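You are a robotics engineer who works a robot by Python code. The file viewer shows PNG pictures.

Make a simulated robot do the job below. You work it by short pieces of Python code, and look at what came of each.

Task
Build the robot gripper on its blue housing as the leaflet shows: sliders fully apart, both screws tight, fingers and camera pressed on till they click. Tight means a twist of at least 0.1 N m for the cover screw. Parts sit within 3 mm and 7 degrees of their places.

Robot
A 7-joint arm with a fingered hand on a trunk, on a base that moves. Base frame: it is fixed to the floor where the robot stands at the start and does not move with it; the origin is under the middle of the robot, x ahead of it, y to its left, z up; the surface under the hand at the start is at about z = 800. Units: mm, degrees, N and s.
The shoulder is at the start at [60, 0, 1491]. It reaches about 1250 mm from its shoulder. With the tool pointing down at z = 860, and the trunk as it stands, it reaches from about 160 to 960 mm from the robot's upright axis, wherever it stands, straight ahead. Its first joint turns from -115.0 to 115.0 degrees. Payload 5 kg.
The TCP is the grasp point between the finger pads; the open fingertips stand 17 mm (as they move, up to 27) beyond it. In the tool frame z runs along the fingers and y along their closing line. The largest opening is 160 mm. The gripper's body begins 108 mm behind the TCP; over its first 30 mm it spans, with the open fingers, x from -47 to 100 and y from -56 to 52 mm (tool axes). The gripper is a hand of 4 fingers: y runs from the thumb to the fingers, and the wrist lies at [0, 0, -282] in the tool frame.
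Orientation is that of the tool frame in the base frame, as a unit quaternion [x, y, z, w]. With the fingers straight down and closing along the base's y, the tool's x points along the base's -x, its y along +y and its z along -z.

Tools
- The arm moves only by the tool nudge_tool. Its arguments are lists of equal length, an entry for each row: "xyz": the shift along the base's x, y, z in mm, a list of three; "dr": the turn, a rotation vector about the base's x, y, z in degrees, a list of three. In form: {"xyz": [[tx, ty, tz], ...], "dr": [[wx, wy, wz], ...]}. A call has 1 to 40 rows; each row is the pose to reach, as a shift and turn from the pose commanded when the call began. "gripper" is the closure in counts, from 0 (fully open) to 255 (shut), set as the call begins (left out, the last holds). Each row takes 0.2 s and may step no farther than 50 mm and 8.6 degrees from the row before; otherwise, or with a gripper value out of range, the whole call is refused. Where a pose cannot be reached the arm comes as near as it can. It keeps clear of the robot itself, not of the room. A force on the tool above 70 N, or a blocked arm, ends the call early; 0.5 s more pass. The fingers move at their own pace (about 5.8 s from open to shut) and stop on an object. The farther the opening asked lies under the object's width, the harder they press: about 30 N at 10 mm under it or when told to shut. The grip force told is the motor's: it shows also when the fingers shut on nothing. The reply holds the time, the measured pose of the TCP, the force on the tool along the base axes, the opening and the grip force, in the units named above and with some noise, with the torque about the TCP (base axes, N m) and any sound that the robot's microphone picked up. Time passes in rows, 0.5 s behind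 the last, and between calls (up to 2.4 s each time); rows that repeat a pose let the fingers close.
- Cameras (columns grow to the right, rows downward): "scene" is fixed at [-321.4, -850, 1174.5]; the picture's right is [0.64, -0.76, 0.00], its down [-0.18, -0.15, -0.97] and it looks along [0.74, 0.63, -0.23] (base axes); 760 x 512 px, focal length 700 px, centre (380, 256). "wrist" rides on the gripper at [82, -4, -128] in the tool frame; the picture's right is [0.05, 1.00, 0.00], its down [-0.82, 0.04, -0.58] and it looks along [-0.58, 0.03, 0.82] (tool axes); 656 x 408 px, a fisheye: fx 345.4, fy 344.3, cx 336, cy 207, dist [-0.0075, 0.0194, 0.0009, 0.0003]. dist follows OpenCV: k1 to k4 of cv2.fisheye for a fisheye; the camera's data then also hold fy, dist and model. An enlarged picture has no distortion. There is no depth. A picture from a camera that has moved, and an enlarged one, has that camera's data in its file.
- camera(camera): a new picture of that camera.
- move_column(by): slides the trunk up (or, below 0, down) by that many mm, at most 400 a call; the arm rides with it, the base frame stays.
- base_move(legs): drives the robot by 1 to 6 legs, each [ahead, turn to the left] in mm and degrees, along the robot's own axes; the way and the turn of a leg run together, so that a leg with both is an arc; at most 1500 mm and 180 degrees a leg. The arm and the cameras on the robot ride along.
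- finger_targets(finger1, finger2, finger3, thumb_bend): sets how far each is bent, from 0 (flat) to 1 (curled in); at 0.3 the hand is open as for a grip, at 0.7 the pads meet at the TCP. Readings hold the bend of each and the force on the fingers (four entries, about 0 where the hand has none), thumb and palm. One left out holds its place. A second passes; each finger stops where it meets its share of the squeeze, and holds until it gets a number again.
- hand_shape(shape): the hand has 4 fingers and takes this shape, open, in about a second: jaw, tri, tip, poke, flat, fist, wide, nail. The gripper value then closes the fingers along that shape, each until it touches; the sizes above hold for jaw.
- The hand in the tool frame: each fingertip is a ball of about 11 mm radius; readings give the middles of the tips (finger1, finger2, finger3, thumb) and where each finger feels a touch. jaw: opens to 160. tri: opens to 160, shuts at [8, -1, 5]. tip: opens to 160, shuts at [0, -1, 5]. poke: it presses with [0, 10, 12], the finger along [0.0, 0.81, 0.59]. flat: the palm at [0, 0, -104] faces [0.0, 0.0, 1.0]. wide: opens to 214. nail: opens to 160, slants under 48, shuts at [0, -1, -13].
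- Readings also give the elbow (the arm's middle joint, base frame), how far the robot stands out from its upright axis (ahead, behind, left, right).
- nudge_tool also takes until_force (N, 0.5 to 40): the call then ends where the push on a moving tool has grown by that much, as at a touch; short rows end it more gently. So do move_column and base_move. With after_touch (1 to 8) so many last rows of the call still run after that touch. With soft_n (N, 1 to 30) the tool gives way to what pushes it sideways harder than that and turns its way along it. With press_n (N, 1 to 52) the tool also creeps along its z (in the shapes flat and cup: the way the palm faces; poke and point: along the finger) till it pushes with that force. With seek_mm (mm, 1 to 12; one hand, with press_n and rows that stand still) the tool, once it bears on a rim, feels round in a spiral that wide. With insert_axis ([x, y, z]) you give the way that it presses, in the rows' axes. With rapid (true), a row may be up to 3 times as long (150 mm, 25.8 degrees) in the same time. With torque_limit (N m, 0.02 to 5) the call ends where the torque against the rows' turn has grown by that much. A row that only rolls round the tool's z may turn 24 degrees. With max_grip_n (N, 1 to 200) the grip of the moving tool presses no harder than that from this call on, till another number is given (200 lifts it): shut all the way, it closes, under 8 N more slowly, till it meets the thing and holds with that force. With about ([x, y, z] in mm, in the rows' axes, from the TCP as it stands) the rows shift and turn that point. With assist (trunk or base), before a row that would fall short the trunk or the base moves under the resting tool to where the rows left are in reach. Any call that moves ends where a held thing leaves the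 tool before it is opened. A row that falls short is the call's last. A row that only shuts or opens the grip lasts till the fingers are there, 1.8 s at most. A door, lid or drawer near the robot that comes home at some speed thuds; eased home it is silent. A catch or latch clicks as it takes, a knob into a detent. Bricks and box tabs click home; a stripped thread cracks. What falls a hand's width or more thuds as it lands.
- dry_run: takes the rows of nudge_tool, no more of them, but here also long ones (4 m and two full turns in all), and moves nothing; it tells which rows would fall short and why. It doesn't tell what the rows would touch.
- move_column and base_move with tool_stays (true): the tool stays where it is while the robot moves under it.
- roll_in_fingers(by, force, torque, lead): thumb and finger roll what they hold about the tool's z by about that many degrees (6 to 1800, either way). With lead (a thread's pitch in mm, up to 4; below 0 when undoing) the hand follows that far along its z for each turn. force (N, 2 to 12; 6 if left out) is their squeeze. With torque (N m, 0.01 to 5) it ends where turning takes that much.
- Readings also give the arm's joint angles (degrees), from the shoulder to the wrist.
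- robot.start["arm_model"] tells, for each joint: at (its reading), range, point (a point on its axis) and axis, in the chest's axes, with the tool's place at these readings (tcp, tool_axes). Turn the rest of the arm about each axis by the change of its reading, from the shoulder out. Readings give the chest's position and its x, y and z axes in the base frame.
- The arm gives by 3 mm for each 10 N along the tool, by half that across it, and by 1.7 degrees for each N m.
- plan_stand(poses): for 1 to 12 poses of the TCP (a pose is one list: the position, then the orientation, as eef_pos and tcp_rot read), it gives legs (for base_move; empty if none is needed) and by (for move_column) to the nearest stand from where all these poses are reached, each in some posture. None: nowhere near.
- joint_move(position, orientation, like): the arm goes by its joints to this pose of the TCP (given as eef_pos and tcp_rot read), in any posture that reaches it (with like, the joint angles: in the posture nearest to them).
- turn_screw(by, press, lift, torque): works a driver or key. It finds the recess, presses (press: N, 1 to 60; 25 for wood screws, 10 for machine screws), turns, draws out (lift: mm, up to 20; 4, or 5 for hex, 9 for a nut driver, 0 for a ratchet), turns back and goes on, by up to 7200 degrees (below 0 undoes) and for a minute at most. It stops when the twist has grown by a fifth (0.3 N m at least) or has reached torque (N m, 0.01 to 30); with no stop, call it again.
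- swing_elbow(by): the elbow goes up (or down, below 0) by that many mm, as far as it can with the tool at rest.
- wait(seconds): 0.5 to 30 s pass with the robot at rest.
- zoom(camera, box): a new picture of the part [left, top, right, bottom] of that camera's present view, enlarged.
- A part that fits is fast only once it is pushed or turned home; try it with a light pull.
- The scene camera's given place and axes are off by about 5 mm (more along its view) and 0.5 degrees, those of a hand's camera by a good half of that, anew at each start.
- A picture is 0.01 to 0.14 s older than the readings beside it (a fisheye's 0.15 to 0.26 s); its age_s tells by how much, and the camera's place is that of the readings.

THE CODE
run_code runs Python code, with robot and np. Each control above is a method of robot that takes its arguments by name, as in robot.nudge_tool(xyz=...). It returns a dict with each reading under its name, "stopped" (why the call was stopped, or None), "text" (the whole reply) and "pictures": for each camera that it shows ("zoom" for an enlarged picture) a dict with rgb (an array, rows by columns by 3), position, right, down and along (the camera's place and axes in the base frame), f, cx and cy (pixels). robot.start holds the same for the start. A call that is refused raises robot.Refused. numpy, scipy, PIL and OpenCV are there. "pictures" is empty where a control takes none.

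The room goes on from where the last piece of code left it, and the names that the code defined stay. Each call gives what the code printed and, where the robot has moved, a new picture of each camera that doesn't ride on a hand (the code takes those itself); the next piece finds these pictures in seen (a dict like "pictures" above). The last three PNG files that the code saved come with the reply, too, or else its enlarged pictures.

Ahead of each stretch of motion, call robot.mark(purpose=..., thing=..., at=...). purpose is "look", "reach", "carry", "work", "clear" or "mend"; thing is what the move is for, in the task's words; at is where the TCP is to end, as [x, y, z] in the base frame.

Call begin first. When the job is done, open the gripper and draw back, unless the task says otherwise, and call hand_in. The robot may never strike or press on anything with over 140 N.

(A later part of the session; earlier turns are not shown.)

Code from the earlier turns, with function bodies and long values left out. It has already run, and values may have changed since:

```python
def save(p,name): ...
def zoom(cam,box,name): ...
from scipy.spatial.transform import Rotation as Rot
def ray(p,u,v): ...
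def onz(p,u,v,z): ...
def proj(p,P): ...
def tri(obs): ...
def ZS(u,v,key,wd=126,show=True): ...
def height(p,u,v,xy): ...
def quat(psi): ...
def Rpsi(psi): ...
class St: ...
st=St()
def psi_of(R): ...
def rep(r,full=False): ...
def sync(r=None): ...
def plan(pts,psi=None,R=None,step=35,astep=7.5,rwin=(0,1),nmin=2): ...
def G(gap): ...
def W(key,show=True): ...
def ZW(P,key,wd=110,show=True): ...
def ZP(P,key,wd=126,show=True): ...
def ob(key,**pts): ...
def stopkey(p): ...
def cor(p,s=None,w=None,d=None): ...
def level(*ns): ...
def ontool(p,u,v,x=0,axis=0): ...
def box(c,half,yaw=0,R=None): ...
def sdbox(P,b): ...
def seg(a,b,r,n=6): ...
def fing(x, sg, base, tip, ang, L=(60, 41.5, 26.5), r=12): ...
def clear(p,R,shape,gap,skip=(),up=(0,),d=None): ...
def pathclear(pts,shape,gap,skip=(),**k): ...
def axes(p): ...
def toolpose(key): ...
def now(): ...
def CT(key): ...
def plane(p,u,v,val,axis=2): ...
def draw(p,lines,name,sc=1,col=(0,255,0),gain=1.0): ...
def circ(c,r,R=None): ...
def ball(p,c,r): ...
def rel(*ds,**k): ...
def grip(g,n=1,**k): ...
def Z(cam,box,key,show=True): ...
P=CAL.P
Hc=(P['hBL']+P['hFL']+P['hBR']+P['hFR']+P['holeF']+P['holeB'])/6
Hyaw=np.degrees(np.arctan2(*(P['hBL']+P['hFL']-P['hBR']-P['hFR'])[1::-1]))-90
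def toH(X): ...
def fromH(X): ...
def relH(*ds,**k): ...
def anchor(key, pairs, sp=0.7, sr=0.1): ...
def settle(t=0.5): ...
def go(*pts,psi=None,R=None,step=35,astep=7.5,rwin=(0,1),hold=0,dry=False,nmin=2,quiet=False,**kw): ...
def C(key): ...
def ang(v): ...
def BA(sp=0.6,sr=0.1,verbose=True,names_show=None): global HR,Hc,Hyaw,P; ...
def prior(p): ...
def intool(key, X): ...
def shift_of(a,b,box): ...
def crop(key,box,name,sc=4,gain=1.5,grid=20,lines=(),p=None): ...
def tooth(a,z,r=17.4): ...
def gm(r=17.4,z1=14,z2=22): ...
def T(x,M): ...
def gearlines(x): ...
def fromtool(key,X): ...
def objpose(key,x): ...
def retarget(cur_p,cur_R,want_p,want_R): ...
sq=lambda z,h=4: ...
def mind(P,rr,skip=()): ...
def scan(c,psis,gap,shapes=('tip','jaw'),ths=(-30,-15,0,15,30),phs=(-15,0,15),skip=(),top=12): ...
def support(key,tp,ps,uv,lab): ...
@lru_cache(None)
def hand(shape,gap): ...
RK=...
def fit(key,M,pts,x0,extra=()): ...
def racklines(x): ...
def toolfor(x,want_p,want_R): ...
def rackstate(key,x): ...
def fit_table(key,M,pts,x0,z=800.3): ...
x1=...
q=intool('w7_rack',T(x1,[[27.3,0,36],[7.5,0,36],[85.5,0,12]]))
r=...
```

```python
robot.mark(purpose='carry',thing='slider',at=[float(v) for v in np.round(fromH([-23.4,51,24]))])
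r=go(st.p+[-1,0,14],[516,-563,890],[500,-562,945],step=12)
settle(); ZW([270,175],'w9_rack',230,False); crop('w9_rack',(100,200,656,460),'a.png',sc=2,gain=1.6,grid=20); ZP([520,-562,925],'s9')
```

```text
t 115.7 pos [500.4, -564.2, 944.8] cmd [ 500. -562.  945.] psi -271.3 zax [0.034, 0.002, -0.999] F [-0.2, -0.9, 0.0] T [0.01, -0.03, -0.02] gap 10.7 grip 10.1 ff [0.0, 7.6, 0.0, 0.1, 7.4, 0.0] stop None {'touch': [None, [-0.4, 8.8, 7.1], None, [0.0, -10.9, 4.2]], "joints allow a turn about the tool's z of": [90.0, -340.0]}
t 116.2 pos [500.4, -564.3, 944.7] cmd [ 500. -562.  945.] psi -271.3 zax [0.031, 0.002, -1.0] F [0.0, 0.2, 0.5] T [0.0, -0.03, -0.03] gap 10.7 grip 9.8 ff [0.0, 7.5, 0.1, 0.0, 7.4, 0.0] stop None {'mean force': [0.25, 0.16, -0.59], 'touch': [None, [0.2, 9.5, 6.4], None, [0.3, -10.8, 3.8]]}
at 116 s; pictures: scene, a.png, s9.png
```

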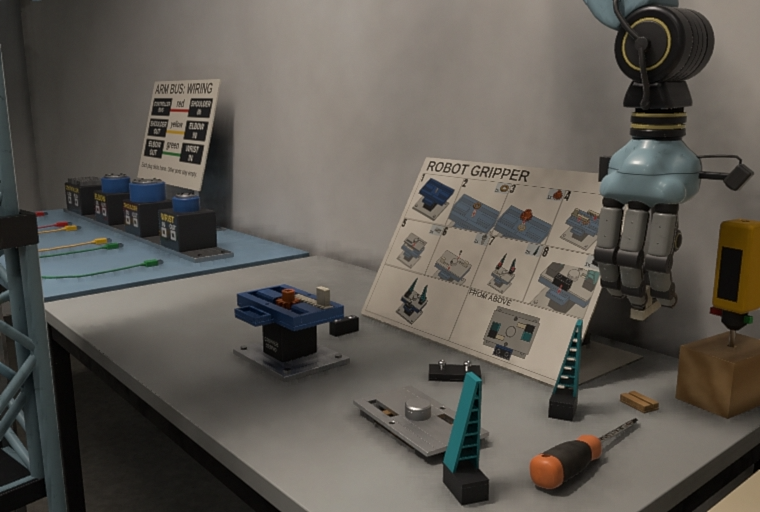

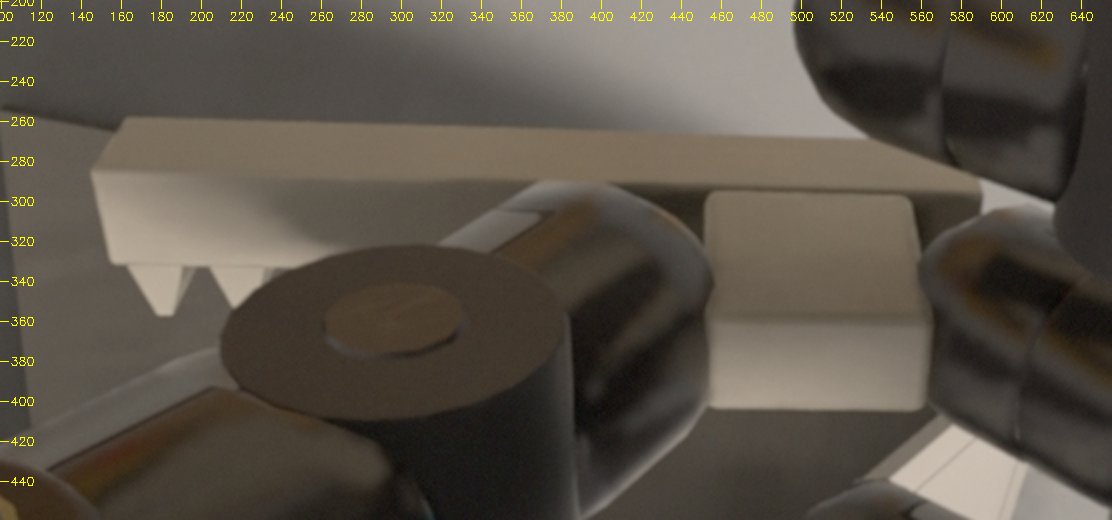

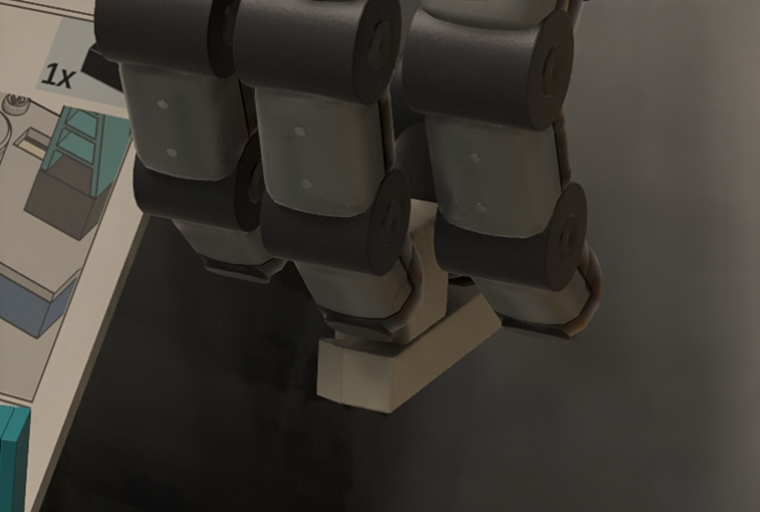

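```python
RK['pf0']=[7.5,-5,12]; RK['pf3']=[27.3,-5,12]
Rr=st.R.inv()*Rot.from_euler('z',-2,degrees=True); x0=np.r_[-Rr.apply([17.5,0,30])+[0,0,5],Rr.as_rotvec(degrees=True)]
rpts=dict(fb=(145,284),fb0=(163,258),fr=(155,331),t10=(181,357),nb=(589,296),pf0=(554,296),pf3=(452,294),p0=(565,360),p1=(563,406),p2=(453,404),p3=(453,358))
rx=fit('w9_rack',RK,rpts,x0,[('s9',dict(nb=(393,357),nb0=(388,414),t0=(319,339),t0b=(316,395),nr0=(341,404),nr=(344,348)))])
RF=Rot.from_euler('z',Hyaw-90,degrees=True)
tp,tR=toolfor(rx,fromH([-23.3,69.3,20]),RF); print(tp,psi_of(tR),tR.as_matrix()[:,2])
tp2,_=toolfor(rx,fromH([-23.3,69.3,-12.6]),RF); print('tips at seat',toH(tR.apply(st.last['fingertips'])+tp2))
pts=[[470,-548,990],[400,-400,1000],[320,-170,985],tp]
print(pathclear(pts,'jaw',10,R=tR,rwin=(0.15,0.95)))
go(*pts,R=tR,step=24,rwin=(0.15,0.95),dry=True)
```

```text
fit [   1.29   13.69   35.43  129.03 -128.17   -5.23] rms 1.14 max 2.6
[302.91 -73.28 943.59] -368.60406291526425 [ 0.03  0.06 -1.  ]
tips at seat [[-52.36  59.05  17.25]
 [-22.4   70.78  15.9 ]
 [  7.84  60.37  17.53]
 [-22.27  31.98  16.2 ]]
[('housing', 35), ('f2', 42), ('driver', 44), ('leaflet', 46)]
30 every row is in reach
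fingertips at the last pose, as now bent (base frame): [[275.0, -64.0, 939.0], [306.0, -57.0, 937.0], [334.0, -73.0, 939.0], [300.0, -96.0, 937.0]]
at 116 s; pictures: scene
```

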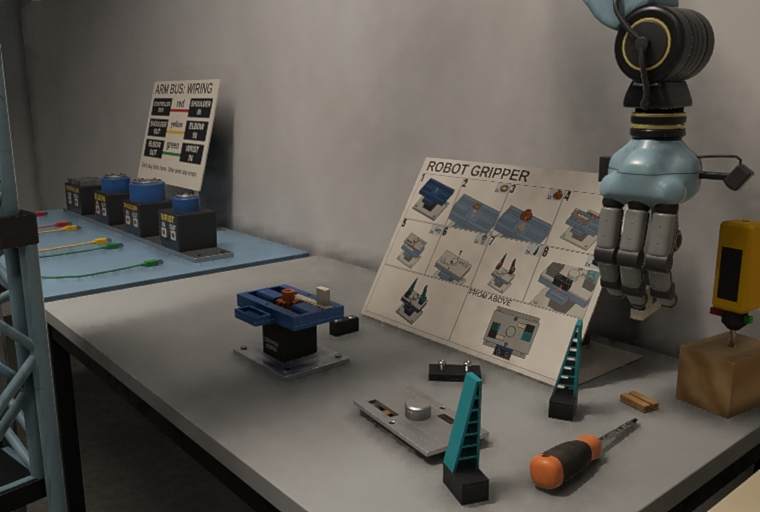

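```python
r=go(*pts,R=tR,step=24,rwin=(0.15,0.95)); print(r['joint angles'])
settle(); ZW([270,175],'w10_rack',230,False); crop('w10_rack',(0,0,656,656),'a.png',sc=1,gain=1.5,grid=50); ZP(fromH([-10,20,15]),'s10'); ZW([270,190],'w10_house',380)
print(shift_of('w9_rack','w10_rack',(450,290,570,410)),shift_of('w9_rack','w10_rack',(150,262,300,330)))
```

```text
t 122.7 pos [303.0, -75.7, 942.9] cmd [302.91 -73.28 943.59] psi -368.6 zax [0.029, 0.062, -0.998] F [0.5, -0.5, 0.1] T [-0.01, -0.01, 0.02] gap 10.8 grip 9.8 ff [0.1, 7.2, 0.0, 0.1, 7.2, 0.1] stop None {'touch': [None, [-0.1, 8.5, 7.0], None, [-0.5, -11.2, 3.3]], "joints allow a turn about the tool's z of": [70.0, -170.0]}
[0.6, 72.1, -15.4, 145.7, 151.9, 42.0, 115.2]
t 123.2 pos [303.2, -75.3, 943.0] cmd [302.91 -73.28 943.59] psi -368.6 zax [0.029, 0.062, -0.998] F [-0.3, 0.2, 0.4] T [-0.01, 0.0, 0.02] gap 10.8 grip 10.6 ff [0.0, 7.2, 0.0, 0.0, 7.2, 0.1] stop None {'mean force': [0.07, 0.11, -0.06], 'touch': [None, [-0.2, 7.9, 6.6], None, [-0.2, -10.7, 4.3]]}
(array([-1, -2]), 0.8018282651901245) (array([356, 253]), 0.8060190677642822)
at 123 s; pictures: scene, a.png, s10.png, w10_house.png
```

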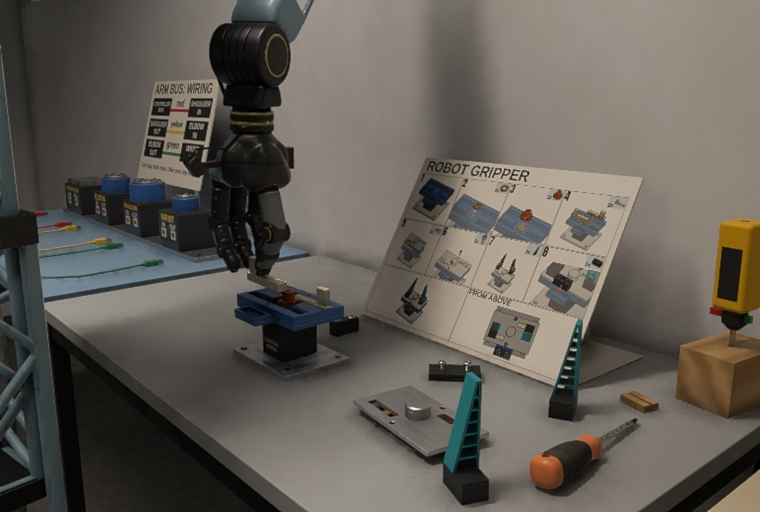

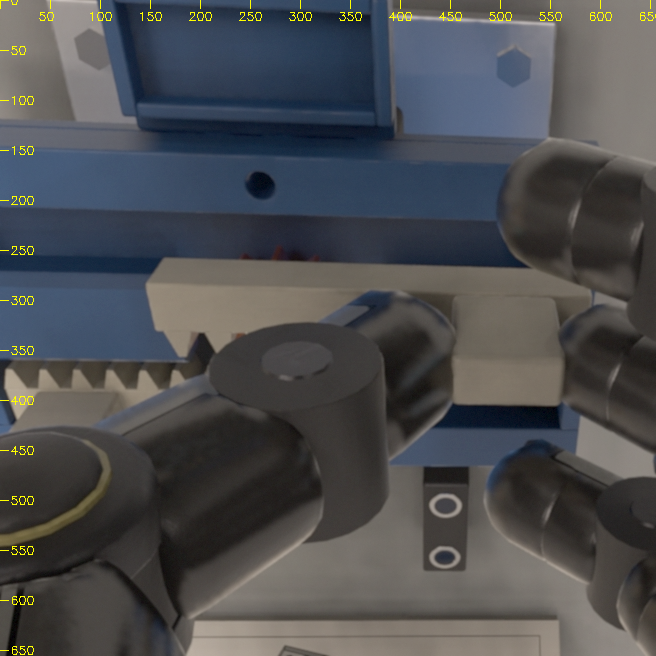

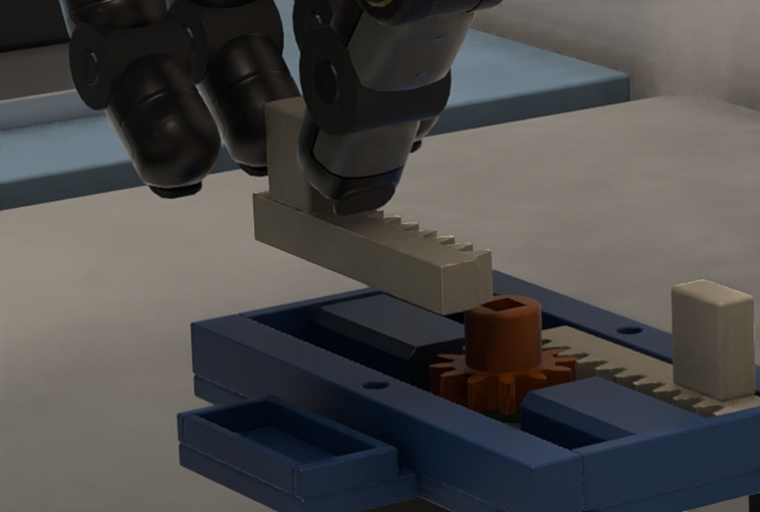

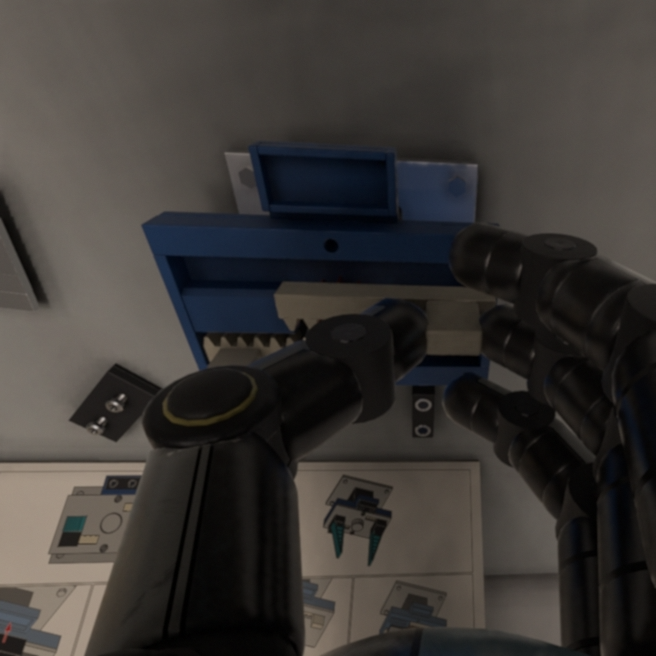

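```python
ob('w10_rack',holeF=(260,185.5),lens1=(445,505),lens2=(445,557),pFL=(556,24)); ob('w10_house',hFR=(142,225),holeF=(331,246),pFR=(224,153))
BA(names_show=['shaft','screw1','screw2','cross','patchTL','patchBR','lens1','lens2'])
HP={n:toH(P[n]) for n in ['shaft','holeF','holeB','hBL','hBR','hFL','hFR','lens1','lens2','pFL','pFR','pBR','pBL']}; print(HP)
rpts=dict(fb=(146,283),fb0=(164,258),fr=(156,330),t10=(182,356),nb=(589,296),pf0=(554,296),pf3=(452,294),p0=(565,360),p1=(563,406),p2=(453,404),p3=(453,358))
rx=fit('w10_rack',RK,rpts,rx,[('s10',dict(nb=(252,193),nb0=(255,239),fb=(442,267),fb0=(444,316),fr=(479,259),t10=(492,252)))]); rackstate('w10_rack',rx)
crop('s10',(190,90,630,430),'a.png',sc=3,lines=[fromtool('w10_rack',L) for L in racklines(rx)]+[fromH([[28.8,70,0],[-28.8,70,0],[-28.8,-70,0]])])
```

```text
scene [-5.15  6.6  -2.95  0.85 -0.25 -0.16] [1.63 1.6  1.78 0.09 0.09 0.06]
wrist [ 2.37  0.43  1.1  -0.19 -0.11  0.04] [0.5  0.56 0.97 0.08 0.1  0.09]
rms 0.5241629855713182 [('wI_house', 'hFR', array([ 2.9, -0.3]))]
[ 605.2  127.4 1278.2] [0.35 1.18 0.89 0.01 0.06 0.2 ]
[ 570.  -260.  1257.7] [-0.98  0.18 -0.71  0.07  0.02 -0.16]
[ 625.5  293.9 1297.9] [-0.1  -0.02  0.01 -0.    0.02 -0.02]
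[ 502.  -654.  1126.5] [ 0.23  0.73  1.09 -0.01 -0.14  0.11]
[ 502.6 -654.7  958.1] [-0.39 -0.11  0.   -0.    0.02  0.01]
[ 389.9 -411.1 1093.1] [-0.26 -1.5  -0.35  0.04 -0.04  0.28]
[ 307.  -210.4 1041.4] [ 0.18 -1.17  1.15 -0.   -0.07 -0.09]
[ 296.4 -246.5 1063.7] [ 0.39  0.29 -0.01 -0.02  0.03 -0.06]
[ 285.5 -347.6  988.4] [-0.28  0.3   0.11  0.03  0.02  0.01]
[ 338.2 -340.3  970.9] [ 0.37 -0.45 -0.29 -0.04 -0.03 -0.01]
[ 305.3 -211.4 1024.4] [0.04 0.05 0.02 0.02 0.01 0.01]
[ 289.  -205.6 1074.5] [-0.69  0.07  0.17  0.02  0.04  0.04]
[ 360.2 -244.1 1090. ] [-0.17  0.14 -0.71 -0.03 -0.02 -0.02]
[ 501.9 -646.5 1066.7] [-0.12 -1.22 -1.   -0.02 -0.   -0.04]
[ 218.6  -74.2 1068.7] [ 0.17  0.14 -0.16 -0.01 -0.02 -0.03]
cross [ 578.65 -647.45 1026.64] [0.92 0.9  1.01]
lens1 [ 435.49 -109.29  825.12] [0.46 0.5  0.97]
lens2 [ 463.22 -113.86  825.03] [0.45 0.5  0.95]
patchBR [ 554.54 -654.38  932.51] [0.77 0.9  0.95]
patchTL [ 561.97 -629.02  996.57] [0.77 0.86 0.96]
screw1 [ 404.44 -335.73  822.1 ] [0.46 0.55 0.88]
screw2 [ 424.48 -363.34  821.96] [0.48 0.56 0.88]
shaft [ 316.86 -129.36  893.86] [0.44 0.51 0.9 ]
H [ 316.77 -129.54  889.15] -9.008173233046804
{'shaft': array([0.06, 0.19, 4.71]), 'holeF': array([-35.57,   0.05,   0.04]), 'holeB': array([35.51,  0.06,  0.02]), 'hBL': array([41.85, 74.44, -0.01]), 'hBR': array([ 41.61, -74.57,  -0.04]), 'hFL': array([-41.82,  74.56,  -0.04]), 'hFR': array([-41.58, -74.55,   0.03]), 'lens1': array([114.09,  38.59, -64.03]), 'lens2': array([142.2 ,  38.42, -64.12]), 'pFL': array([-54.5 ,  69.82, -81.43]), 'pFR': array([-54.55, -69.27, -81.28]), 'pBR': array([ 54.51, -69.45, -81.47]), 'pBL': array([ 54.18,  69.3 , -81.48])}
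fit [   0.61   13.83   35.79  129.45 -128.03   -4.24] rms 1.11 max 2.6
near [-21.73  68.84  19.1 ] far [-22.12 -16.66  18.47] top [-22.17  68.58  55.1 ]
at 123 s; pictures: a.png
```

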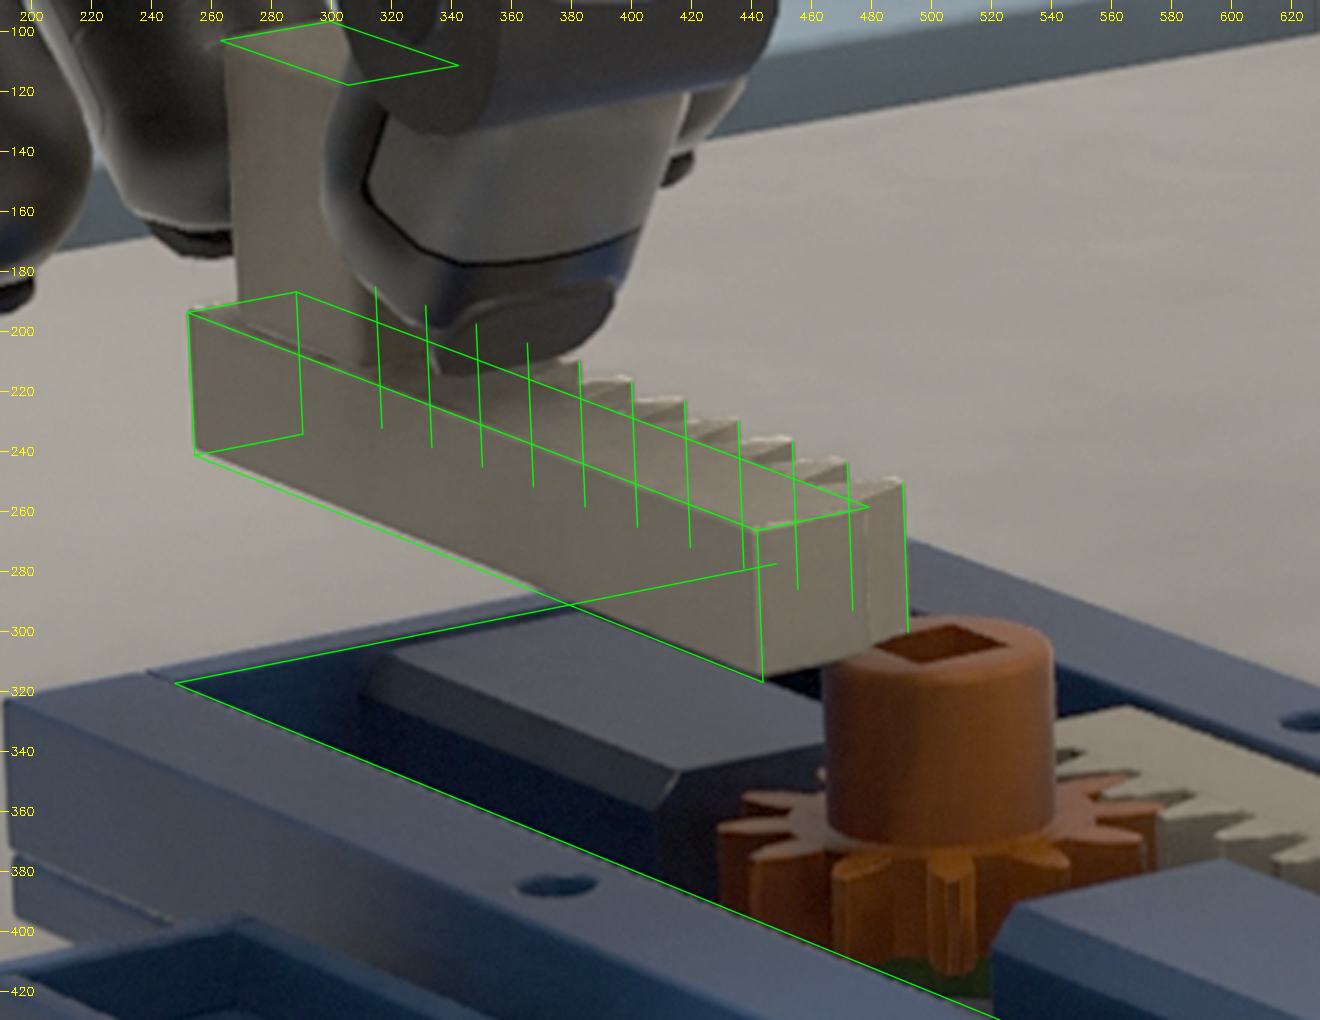

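```python
p=C('w3_house'); print('gear teeth',toH([onz(p,448,403,Hc[2]-1),onz(p,335,411,Hc[2]-1)]),'rack end',toH([onz(p,315,176,Hc[2]-0.6),onz(p,315,461,Hc[2]-0.6)]))
cp,cR=objpose('w10_rack',rx); tp,tR,rv=retarget(cp,cR,fromH([-23.25,69.3,2]),RF); print(tp-st.p,rv)
r=go(tp,R=tR,step=6,astep=1)
settle(); ZW([270,175],'w11_rack',230,False); crop('w11_rack',(0,100,656,600),'a.png',sc=2,gain=1.5,grid=50); ZP(fromH([-10,20,15]),'s11',show=False); crop('s11',(190,150,630,430),'b.png',sc=3)
```

```text
gear teeth [[-17.8    0.64  -1.  ]
 [ 17.51   0.44  -1.  ]] rack end [[ 24.01 -68.57  -0.6 ]
 [ 23.52  16.84  -0.6 ]]
[ -0.89   0.87 -16.98] [-0.31  0.76  0.25]
t 124.7 pos [302.8, -73.4, 926.3] cmd [302.02 -72.41 926.6 ] psi -368.5 zax [0.014, 0.051, -0.999] F [-0.2, 0.2, -0.5] T [-0.02, -0.02, 0.01] gap 10.8 grip 9.3 ff [0.0, 7.1, 0.0, 0.1, 7.3, 0.1] stop None {'touch': [None, [0.5, 7.8, 7.2], None, [0.7, -11.3, 4.5]], "joints allow a turn about the tool's z of": [70.0, -160.0]}
t 125.2 pos [302.9, -73.5, 926.1] cmd [302.02 -72.41 926.6 ] psi -368.5 zax [0.014, 0.051, -0.999] F [-0.1, -0.6, 0.0] T [0.03, 0.0, 0.0] gap 10.8 grip 9.6 ff [0.1, 7.2, 0.0, 0.0, 7.2, 0.0] stop None {'mean force': [-0.35, -0.21, -0.43], 'touch': [None, [0.5, 8.1, 7.3], None, [0.3, -10.8, 3.4]]}
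at 125 s; pictures: scene, a.png, b.png
```

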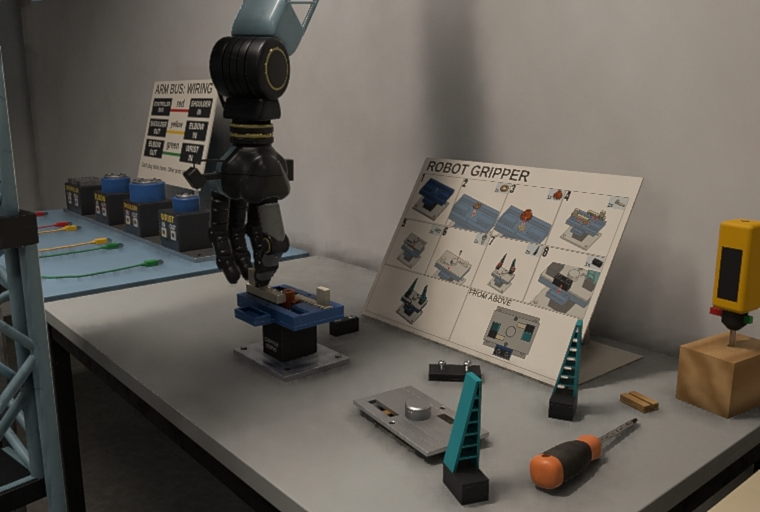

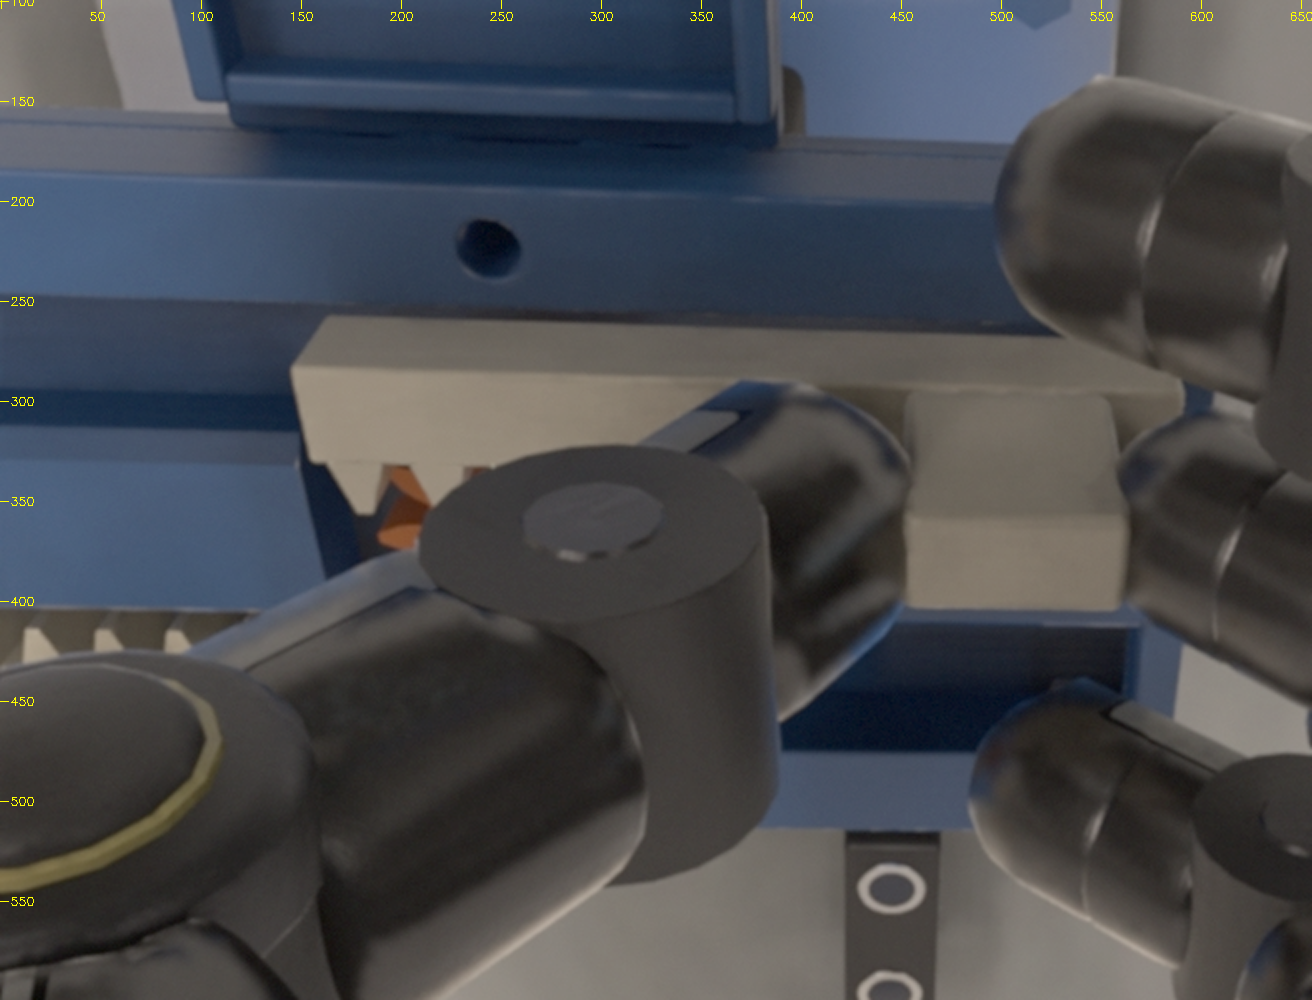

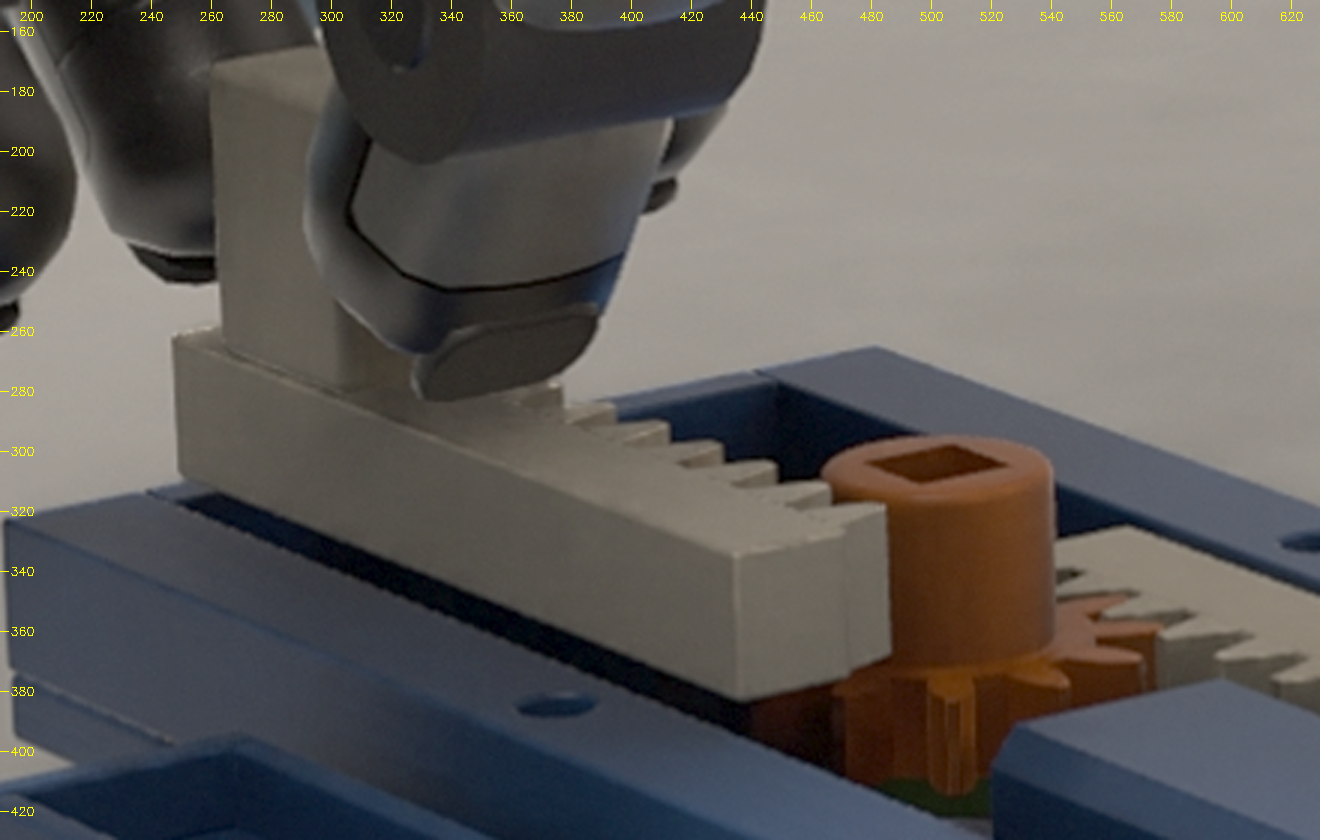

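```python
anchor('w11_rack',[('w11_rack',(244,224),HP['holeF']),('w11_rack',(445,544),HP['lens1']),('w11_rack',(444.5,596.5),HP['lens2'])])
rpts=dict(fb=(145,283),fb0=(164,257.5),fr=(155,330),t10=(182,356),nb=(591,295),pf0=(555,296),pf3=(453,294),p0=(566,359),p1=(563,405),p2=(453,404),p3=(453,358))
rx1=fit('w11_rack',RK,rpts,rx,[('s11',dict(nb=(247,262),nb0=(249,308),fb=(435,334),fb0=(437,384),fr=(470,326),t10=(485,318)))]); rackstate('w11_rack',rx1)
p=C('w11_rack'); print(toH([onz(p,100,248,Hc[2]),onz(p,500,261,Hc[2]),onz(p,565,460,Hc[2]),onz(p,589,440,Hc[2])]))
```

```text
anchor [-0.08 -0.06 -0.06 -0.02 -0.02 -0.06] res [ 0.4 -0.2 -0.4  0.2 -0.4  0.1]
fit [   0.64   13.83   35.95  129.7  -128.     -4.47] rms 0.95 max 2.3
near [-23.68  69.39   2.08] far [-24.2  -16.11   2.85] top [-23.66  69.72  38.08]
[[-29.34 -29.41   0.  ]
 [-29.2   51.67   0.  ]
 [ 23.61  69.89   0.  ]
 [ 17.31  75.25   0.  ]]
at 125 s; pictures: none, as the robot has not moved
```

```python
cp,cR=objpose('w11_rack',rx1); tp,tR,rv=retarget(cp,cR,fromH([-23.35,69.4,1.2]),RF); print(tp-st.p,rv)
z0=st.p[2]
r=go(tp,tp-[0,0,6],R=tR,step=1.3,rwin=(0,0.18),until_force=2.5); print(z0-st.p[2])
settle(); ZW([270,175],'w12_rack',230,False); crop('w12_rack',(0,100,656,600),'a.png',sc=1,gain=1.5,grid=50); ZP(fromH([-10,20,15]),'s12')
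```

```text
[ 0.35 -0.37 -1.02] [ 0.5  -0.11  0.34]
t 127.0 pos [303.6, -74.1, 919.8] cmd [302.37 -72.78 919.58] psi -368.0 zax [0.015, 0.065, -0.998] F [1.1, 0.2, -0.5] T [0.0, -0.01, -0.02] gap 10.9 grip 9.6 ff [0.0, 7.4, 0.0, 0.1, 7.4, 0.0] stop None {'touch': [None, [-0.5, 8.1, 7.8], None, [0.6, -11.7, 3.9]], "joints allow a turn about the tool's z of": [70.0, -160.0]}
7.017970340509464
t 127.5 pos [303.7, -74.3, 919.6] cmd [302.37 -72.78 919.58] psi -368.0 zax [0.015, 0.065, -0.998] F [0.2, -0.8, 0.2] T [0.0, -0.01, 0.0] gap 10.9 grip 10.1 ff [0.0, 7.3, 0.1, 0.0, 7.4, 0.0] stop None {'mean force': [0.06, 0.02, -0.01], 'touch': [None, [0.0, 7.9, 8.0], None, [0.1, -11.7, 3.9]]}
at 128 s; pictures: scene, a.png, s12.png
```

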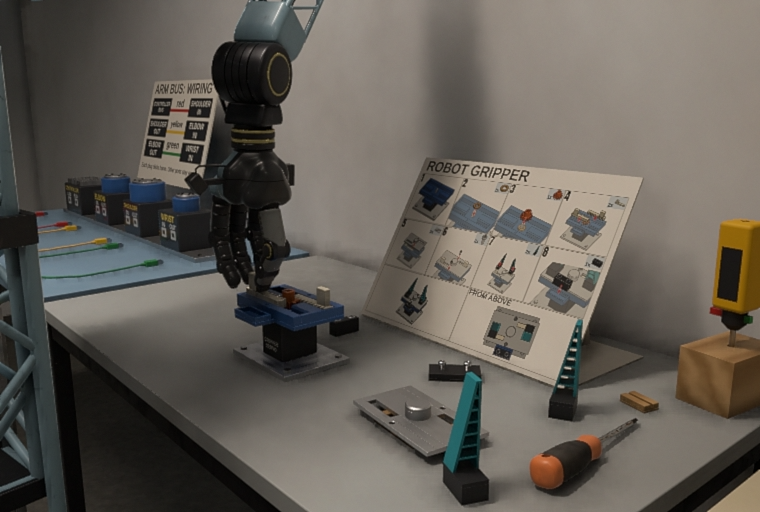

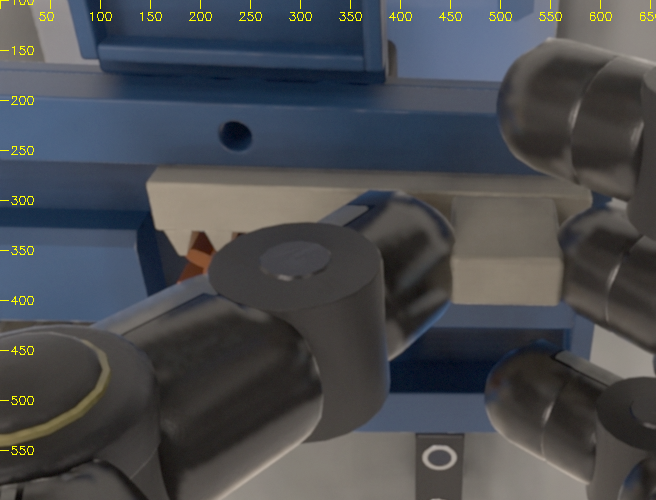

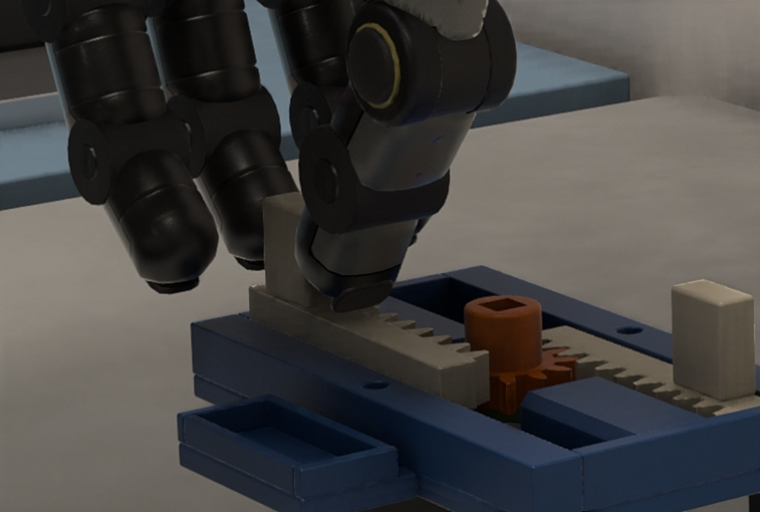

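```python
r=rel([0,0,-9.5],step=1.6,until_force=2.5); print(z0-st.p[2])
ZP(fromH([-10,20,15]),'s12')
```

```text
t 130.2 pos [303.2, -75.4, 910.4] cmd [302.37 -72.78 910.41] psi -368.0 zax [0.015, 0.065, -0.998] F [0.4, 0.2, 1.1] T [-0.01, -0.02, 0.01] gap 10.9 grip 10.7 ff [0.0, 7.5, 0.1, 0.1, 7.8, 0.1] stop stopped in row 9: the force on the tool changed by as much as was asked; the commanded pose now lies on the row's line, as far along as the tool got {'touch': [None, [-0.5, 8.2, 6.8], None, [-0.2, -12.1, 3.7]], "joints allow a turn about the tool's z of": [70.0, -150.0], 'stopped in row 9': "the force on the tool changed by as much as was asked; the commanded pose now lies on the row's line, as far along as the tool got"}
16.19542392141136
at 130 s; pictures: scene, s12.png
```

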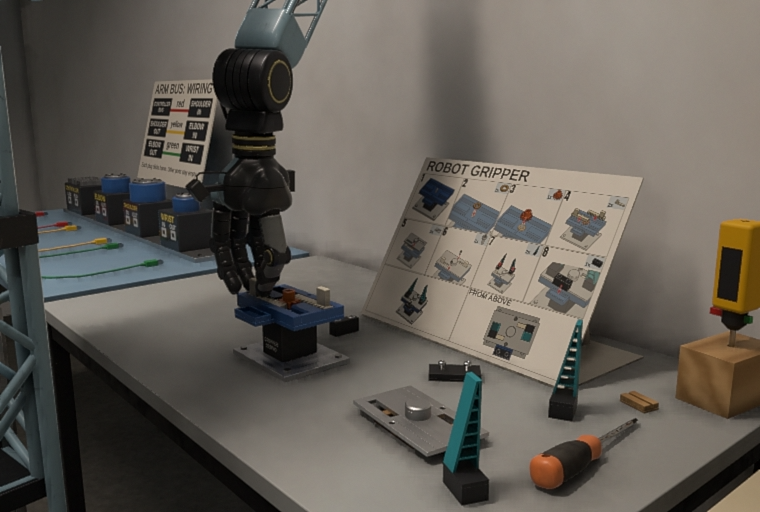

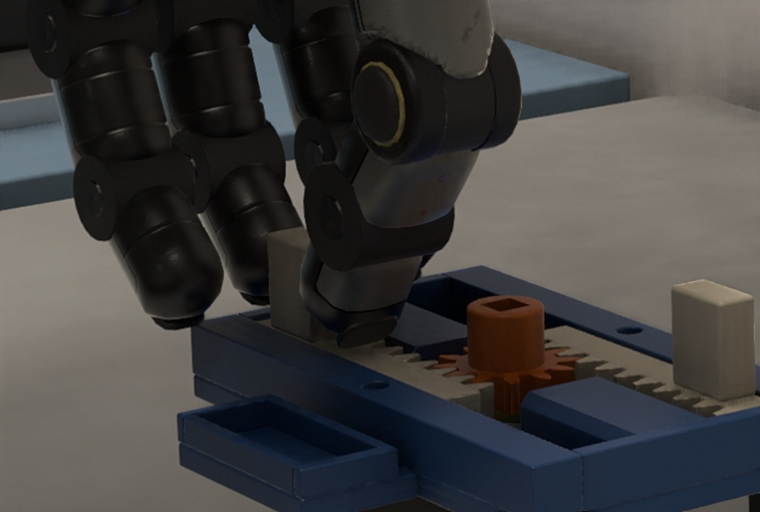

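```python
settle(); ZW([270,175],'w13_rack',230,False); crop('w13_rack',(0,100,656,656),'a.png',sc=2,gain=1.5,grid=50)
```

```text
t 130.7 pos [303.2, -75.4, 910.4] cmd [302.37 -72.78 910.41] psi -368.0 zax [0.015, 0.065, -0.998] F [-0.1, 0.4, 1.1] T [-0.05, 0.0, -0.03] gap 10.9 grip 10.0 ff [0.0, 7.5, 0.0, 0.0, 7.8, 0.1] stop None {'mean force': [-0.62, -0.35, 0.99], 'touch': [None, [-0.1, 7.6, 7.1], None, [-0.2, -12.0, 4.0]]}
at 131 s; pictures: scene, a.png
```

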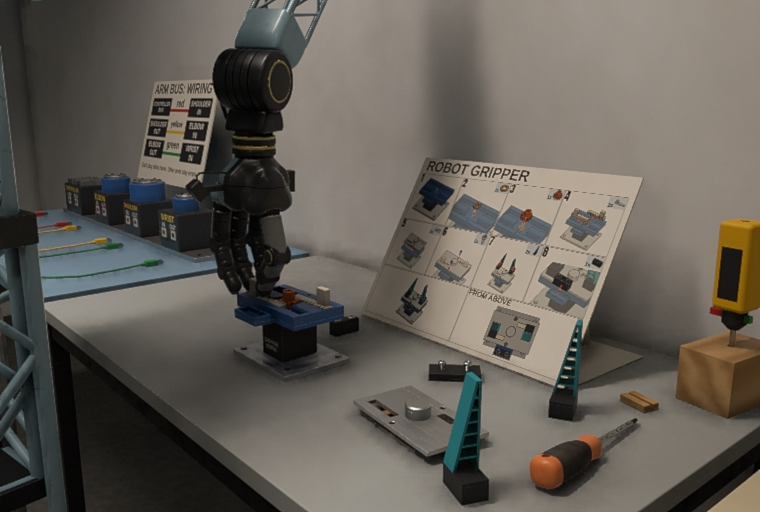

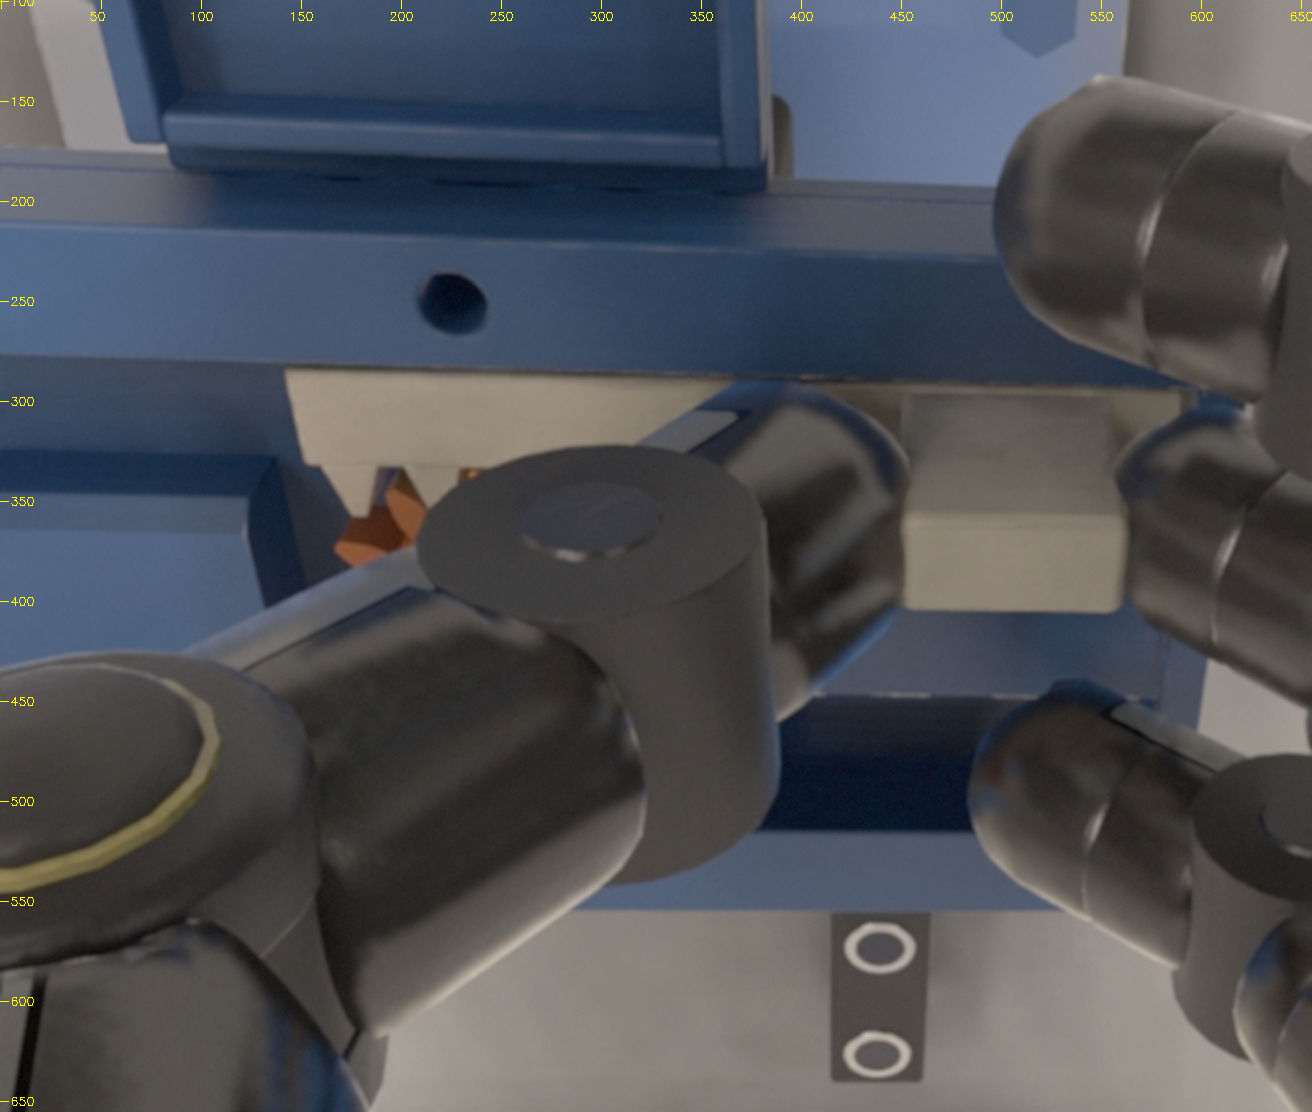

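```python
robot.mark(purpose='work',thing='slider',at=[float(v) for v in np.round(st.p+[0,2,0])])
r=relH([0,2.6,0.2],step=0.7,until_force=2.5)
ZW([270,175],'w14_rack',230,False); crop('w14_rack',(400,200,656,450),'a.png',sc=3,gain=1.5,grid=50)
robot.mark(purpose='clear',thing='slider',at=[303,-90,965])
r=grip(G(34))
r=go(st.p+[0,0,28],[303,-95,965],psi=-360,step=14,rwin=(0.5,1),gripper=G(48))
settle(); ZW([270,150],'w15_house',300); ZP(fromH([0,0,5]),'s15')
```

```text
t 132.3 pos [303.3, -73.1, 910.4] cmd [302.78 -70.21 910.61] psi -368.0 zax [0.015, 0.065, -0.998] F [-0.6, -1.7, 0.7] T [-0.05, 0.01, -0.02] gap 10.9 grip 10.6 ff [0.0, 6.5, 0.1, 0.0, 8.8, 0.1] stop None {'touch': [None, [0.0, 7.6, 5.8], None, [-0.2, -12.0, 4.1]], "joints allow a turn about the tool's z of": [70.0, -150.0]}
t 134.0 pos [303.5, -72.7, 910.3] cmd [302.78 -70.21 910.61] psi -368.0 zax [0.015, 0.065, -0.998] F [0.4, -0.3, -0.2] T [-0.02, 0.01, -0.03] gap 35.3 grip 0.1 ff [0.0, 0.0, 0.0, 0.0, 0.0, 0.0] stop None {'mean force': [-0.18, -0.75, 0.35], "joints allow a turn about the tool's z of": [70.0, -150.0]}
[[30.2, 26.6, 6.1], [-0.4, 27.3, 6.3], [-30.7, 27.6, 5.9], [0.2, -30.1, 3.9]]
t 136.0 pos [305.6, -97.3, 964.0] cmd [303. -95. 965.] psi -359.9 zax [0.002, 0.0, -1.0] F [-0.2, 0.4, 0.2] T [0.01, 0.0, 0.01] gap 48.4 grip 0.1 ff [0.1, 0.0, 0.1, 0.1, 0.0, 0.1] stop None {"joints allow a turn about the tool's z of": [80.0, -170.0]}
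t 136.5 pos [305.4, -97.3, 963.9] cmd [303. -95. 965.] psi -359.9 zax [0.002, 0.0, -1.0] F [0.4, 0.6, 0.1] T [0.04, 0.01, -0.03] gap 48.4 grip 0.1 ff [0.0, 0.0, 0.1, 0.0, 0.0, 0.1] stop None {'mean force': [-0.14, -0.05, 0.29]}
at 136 s; pictures: scene, a.png, w15_house.png, s15.png
```

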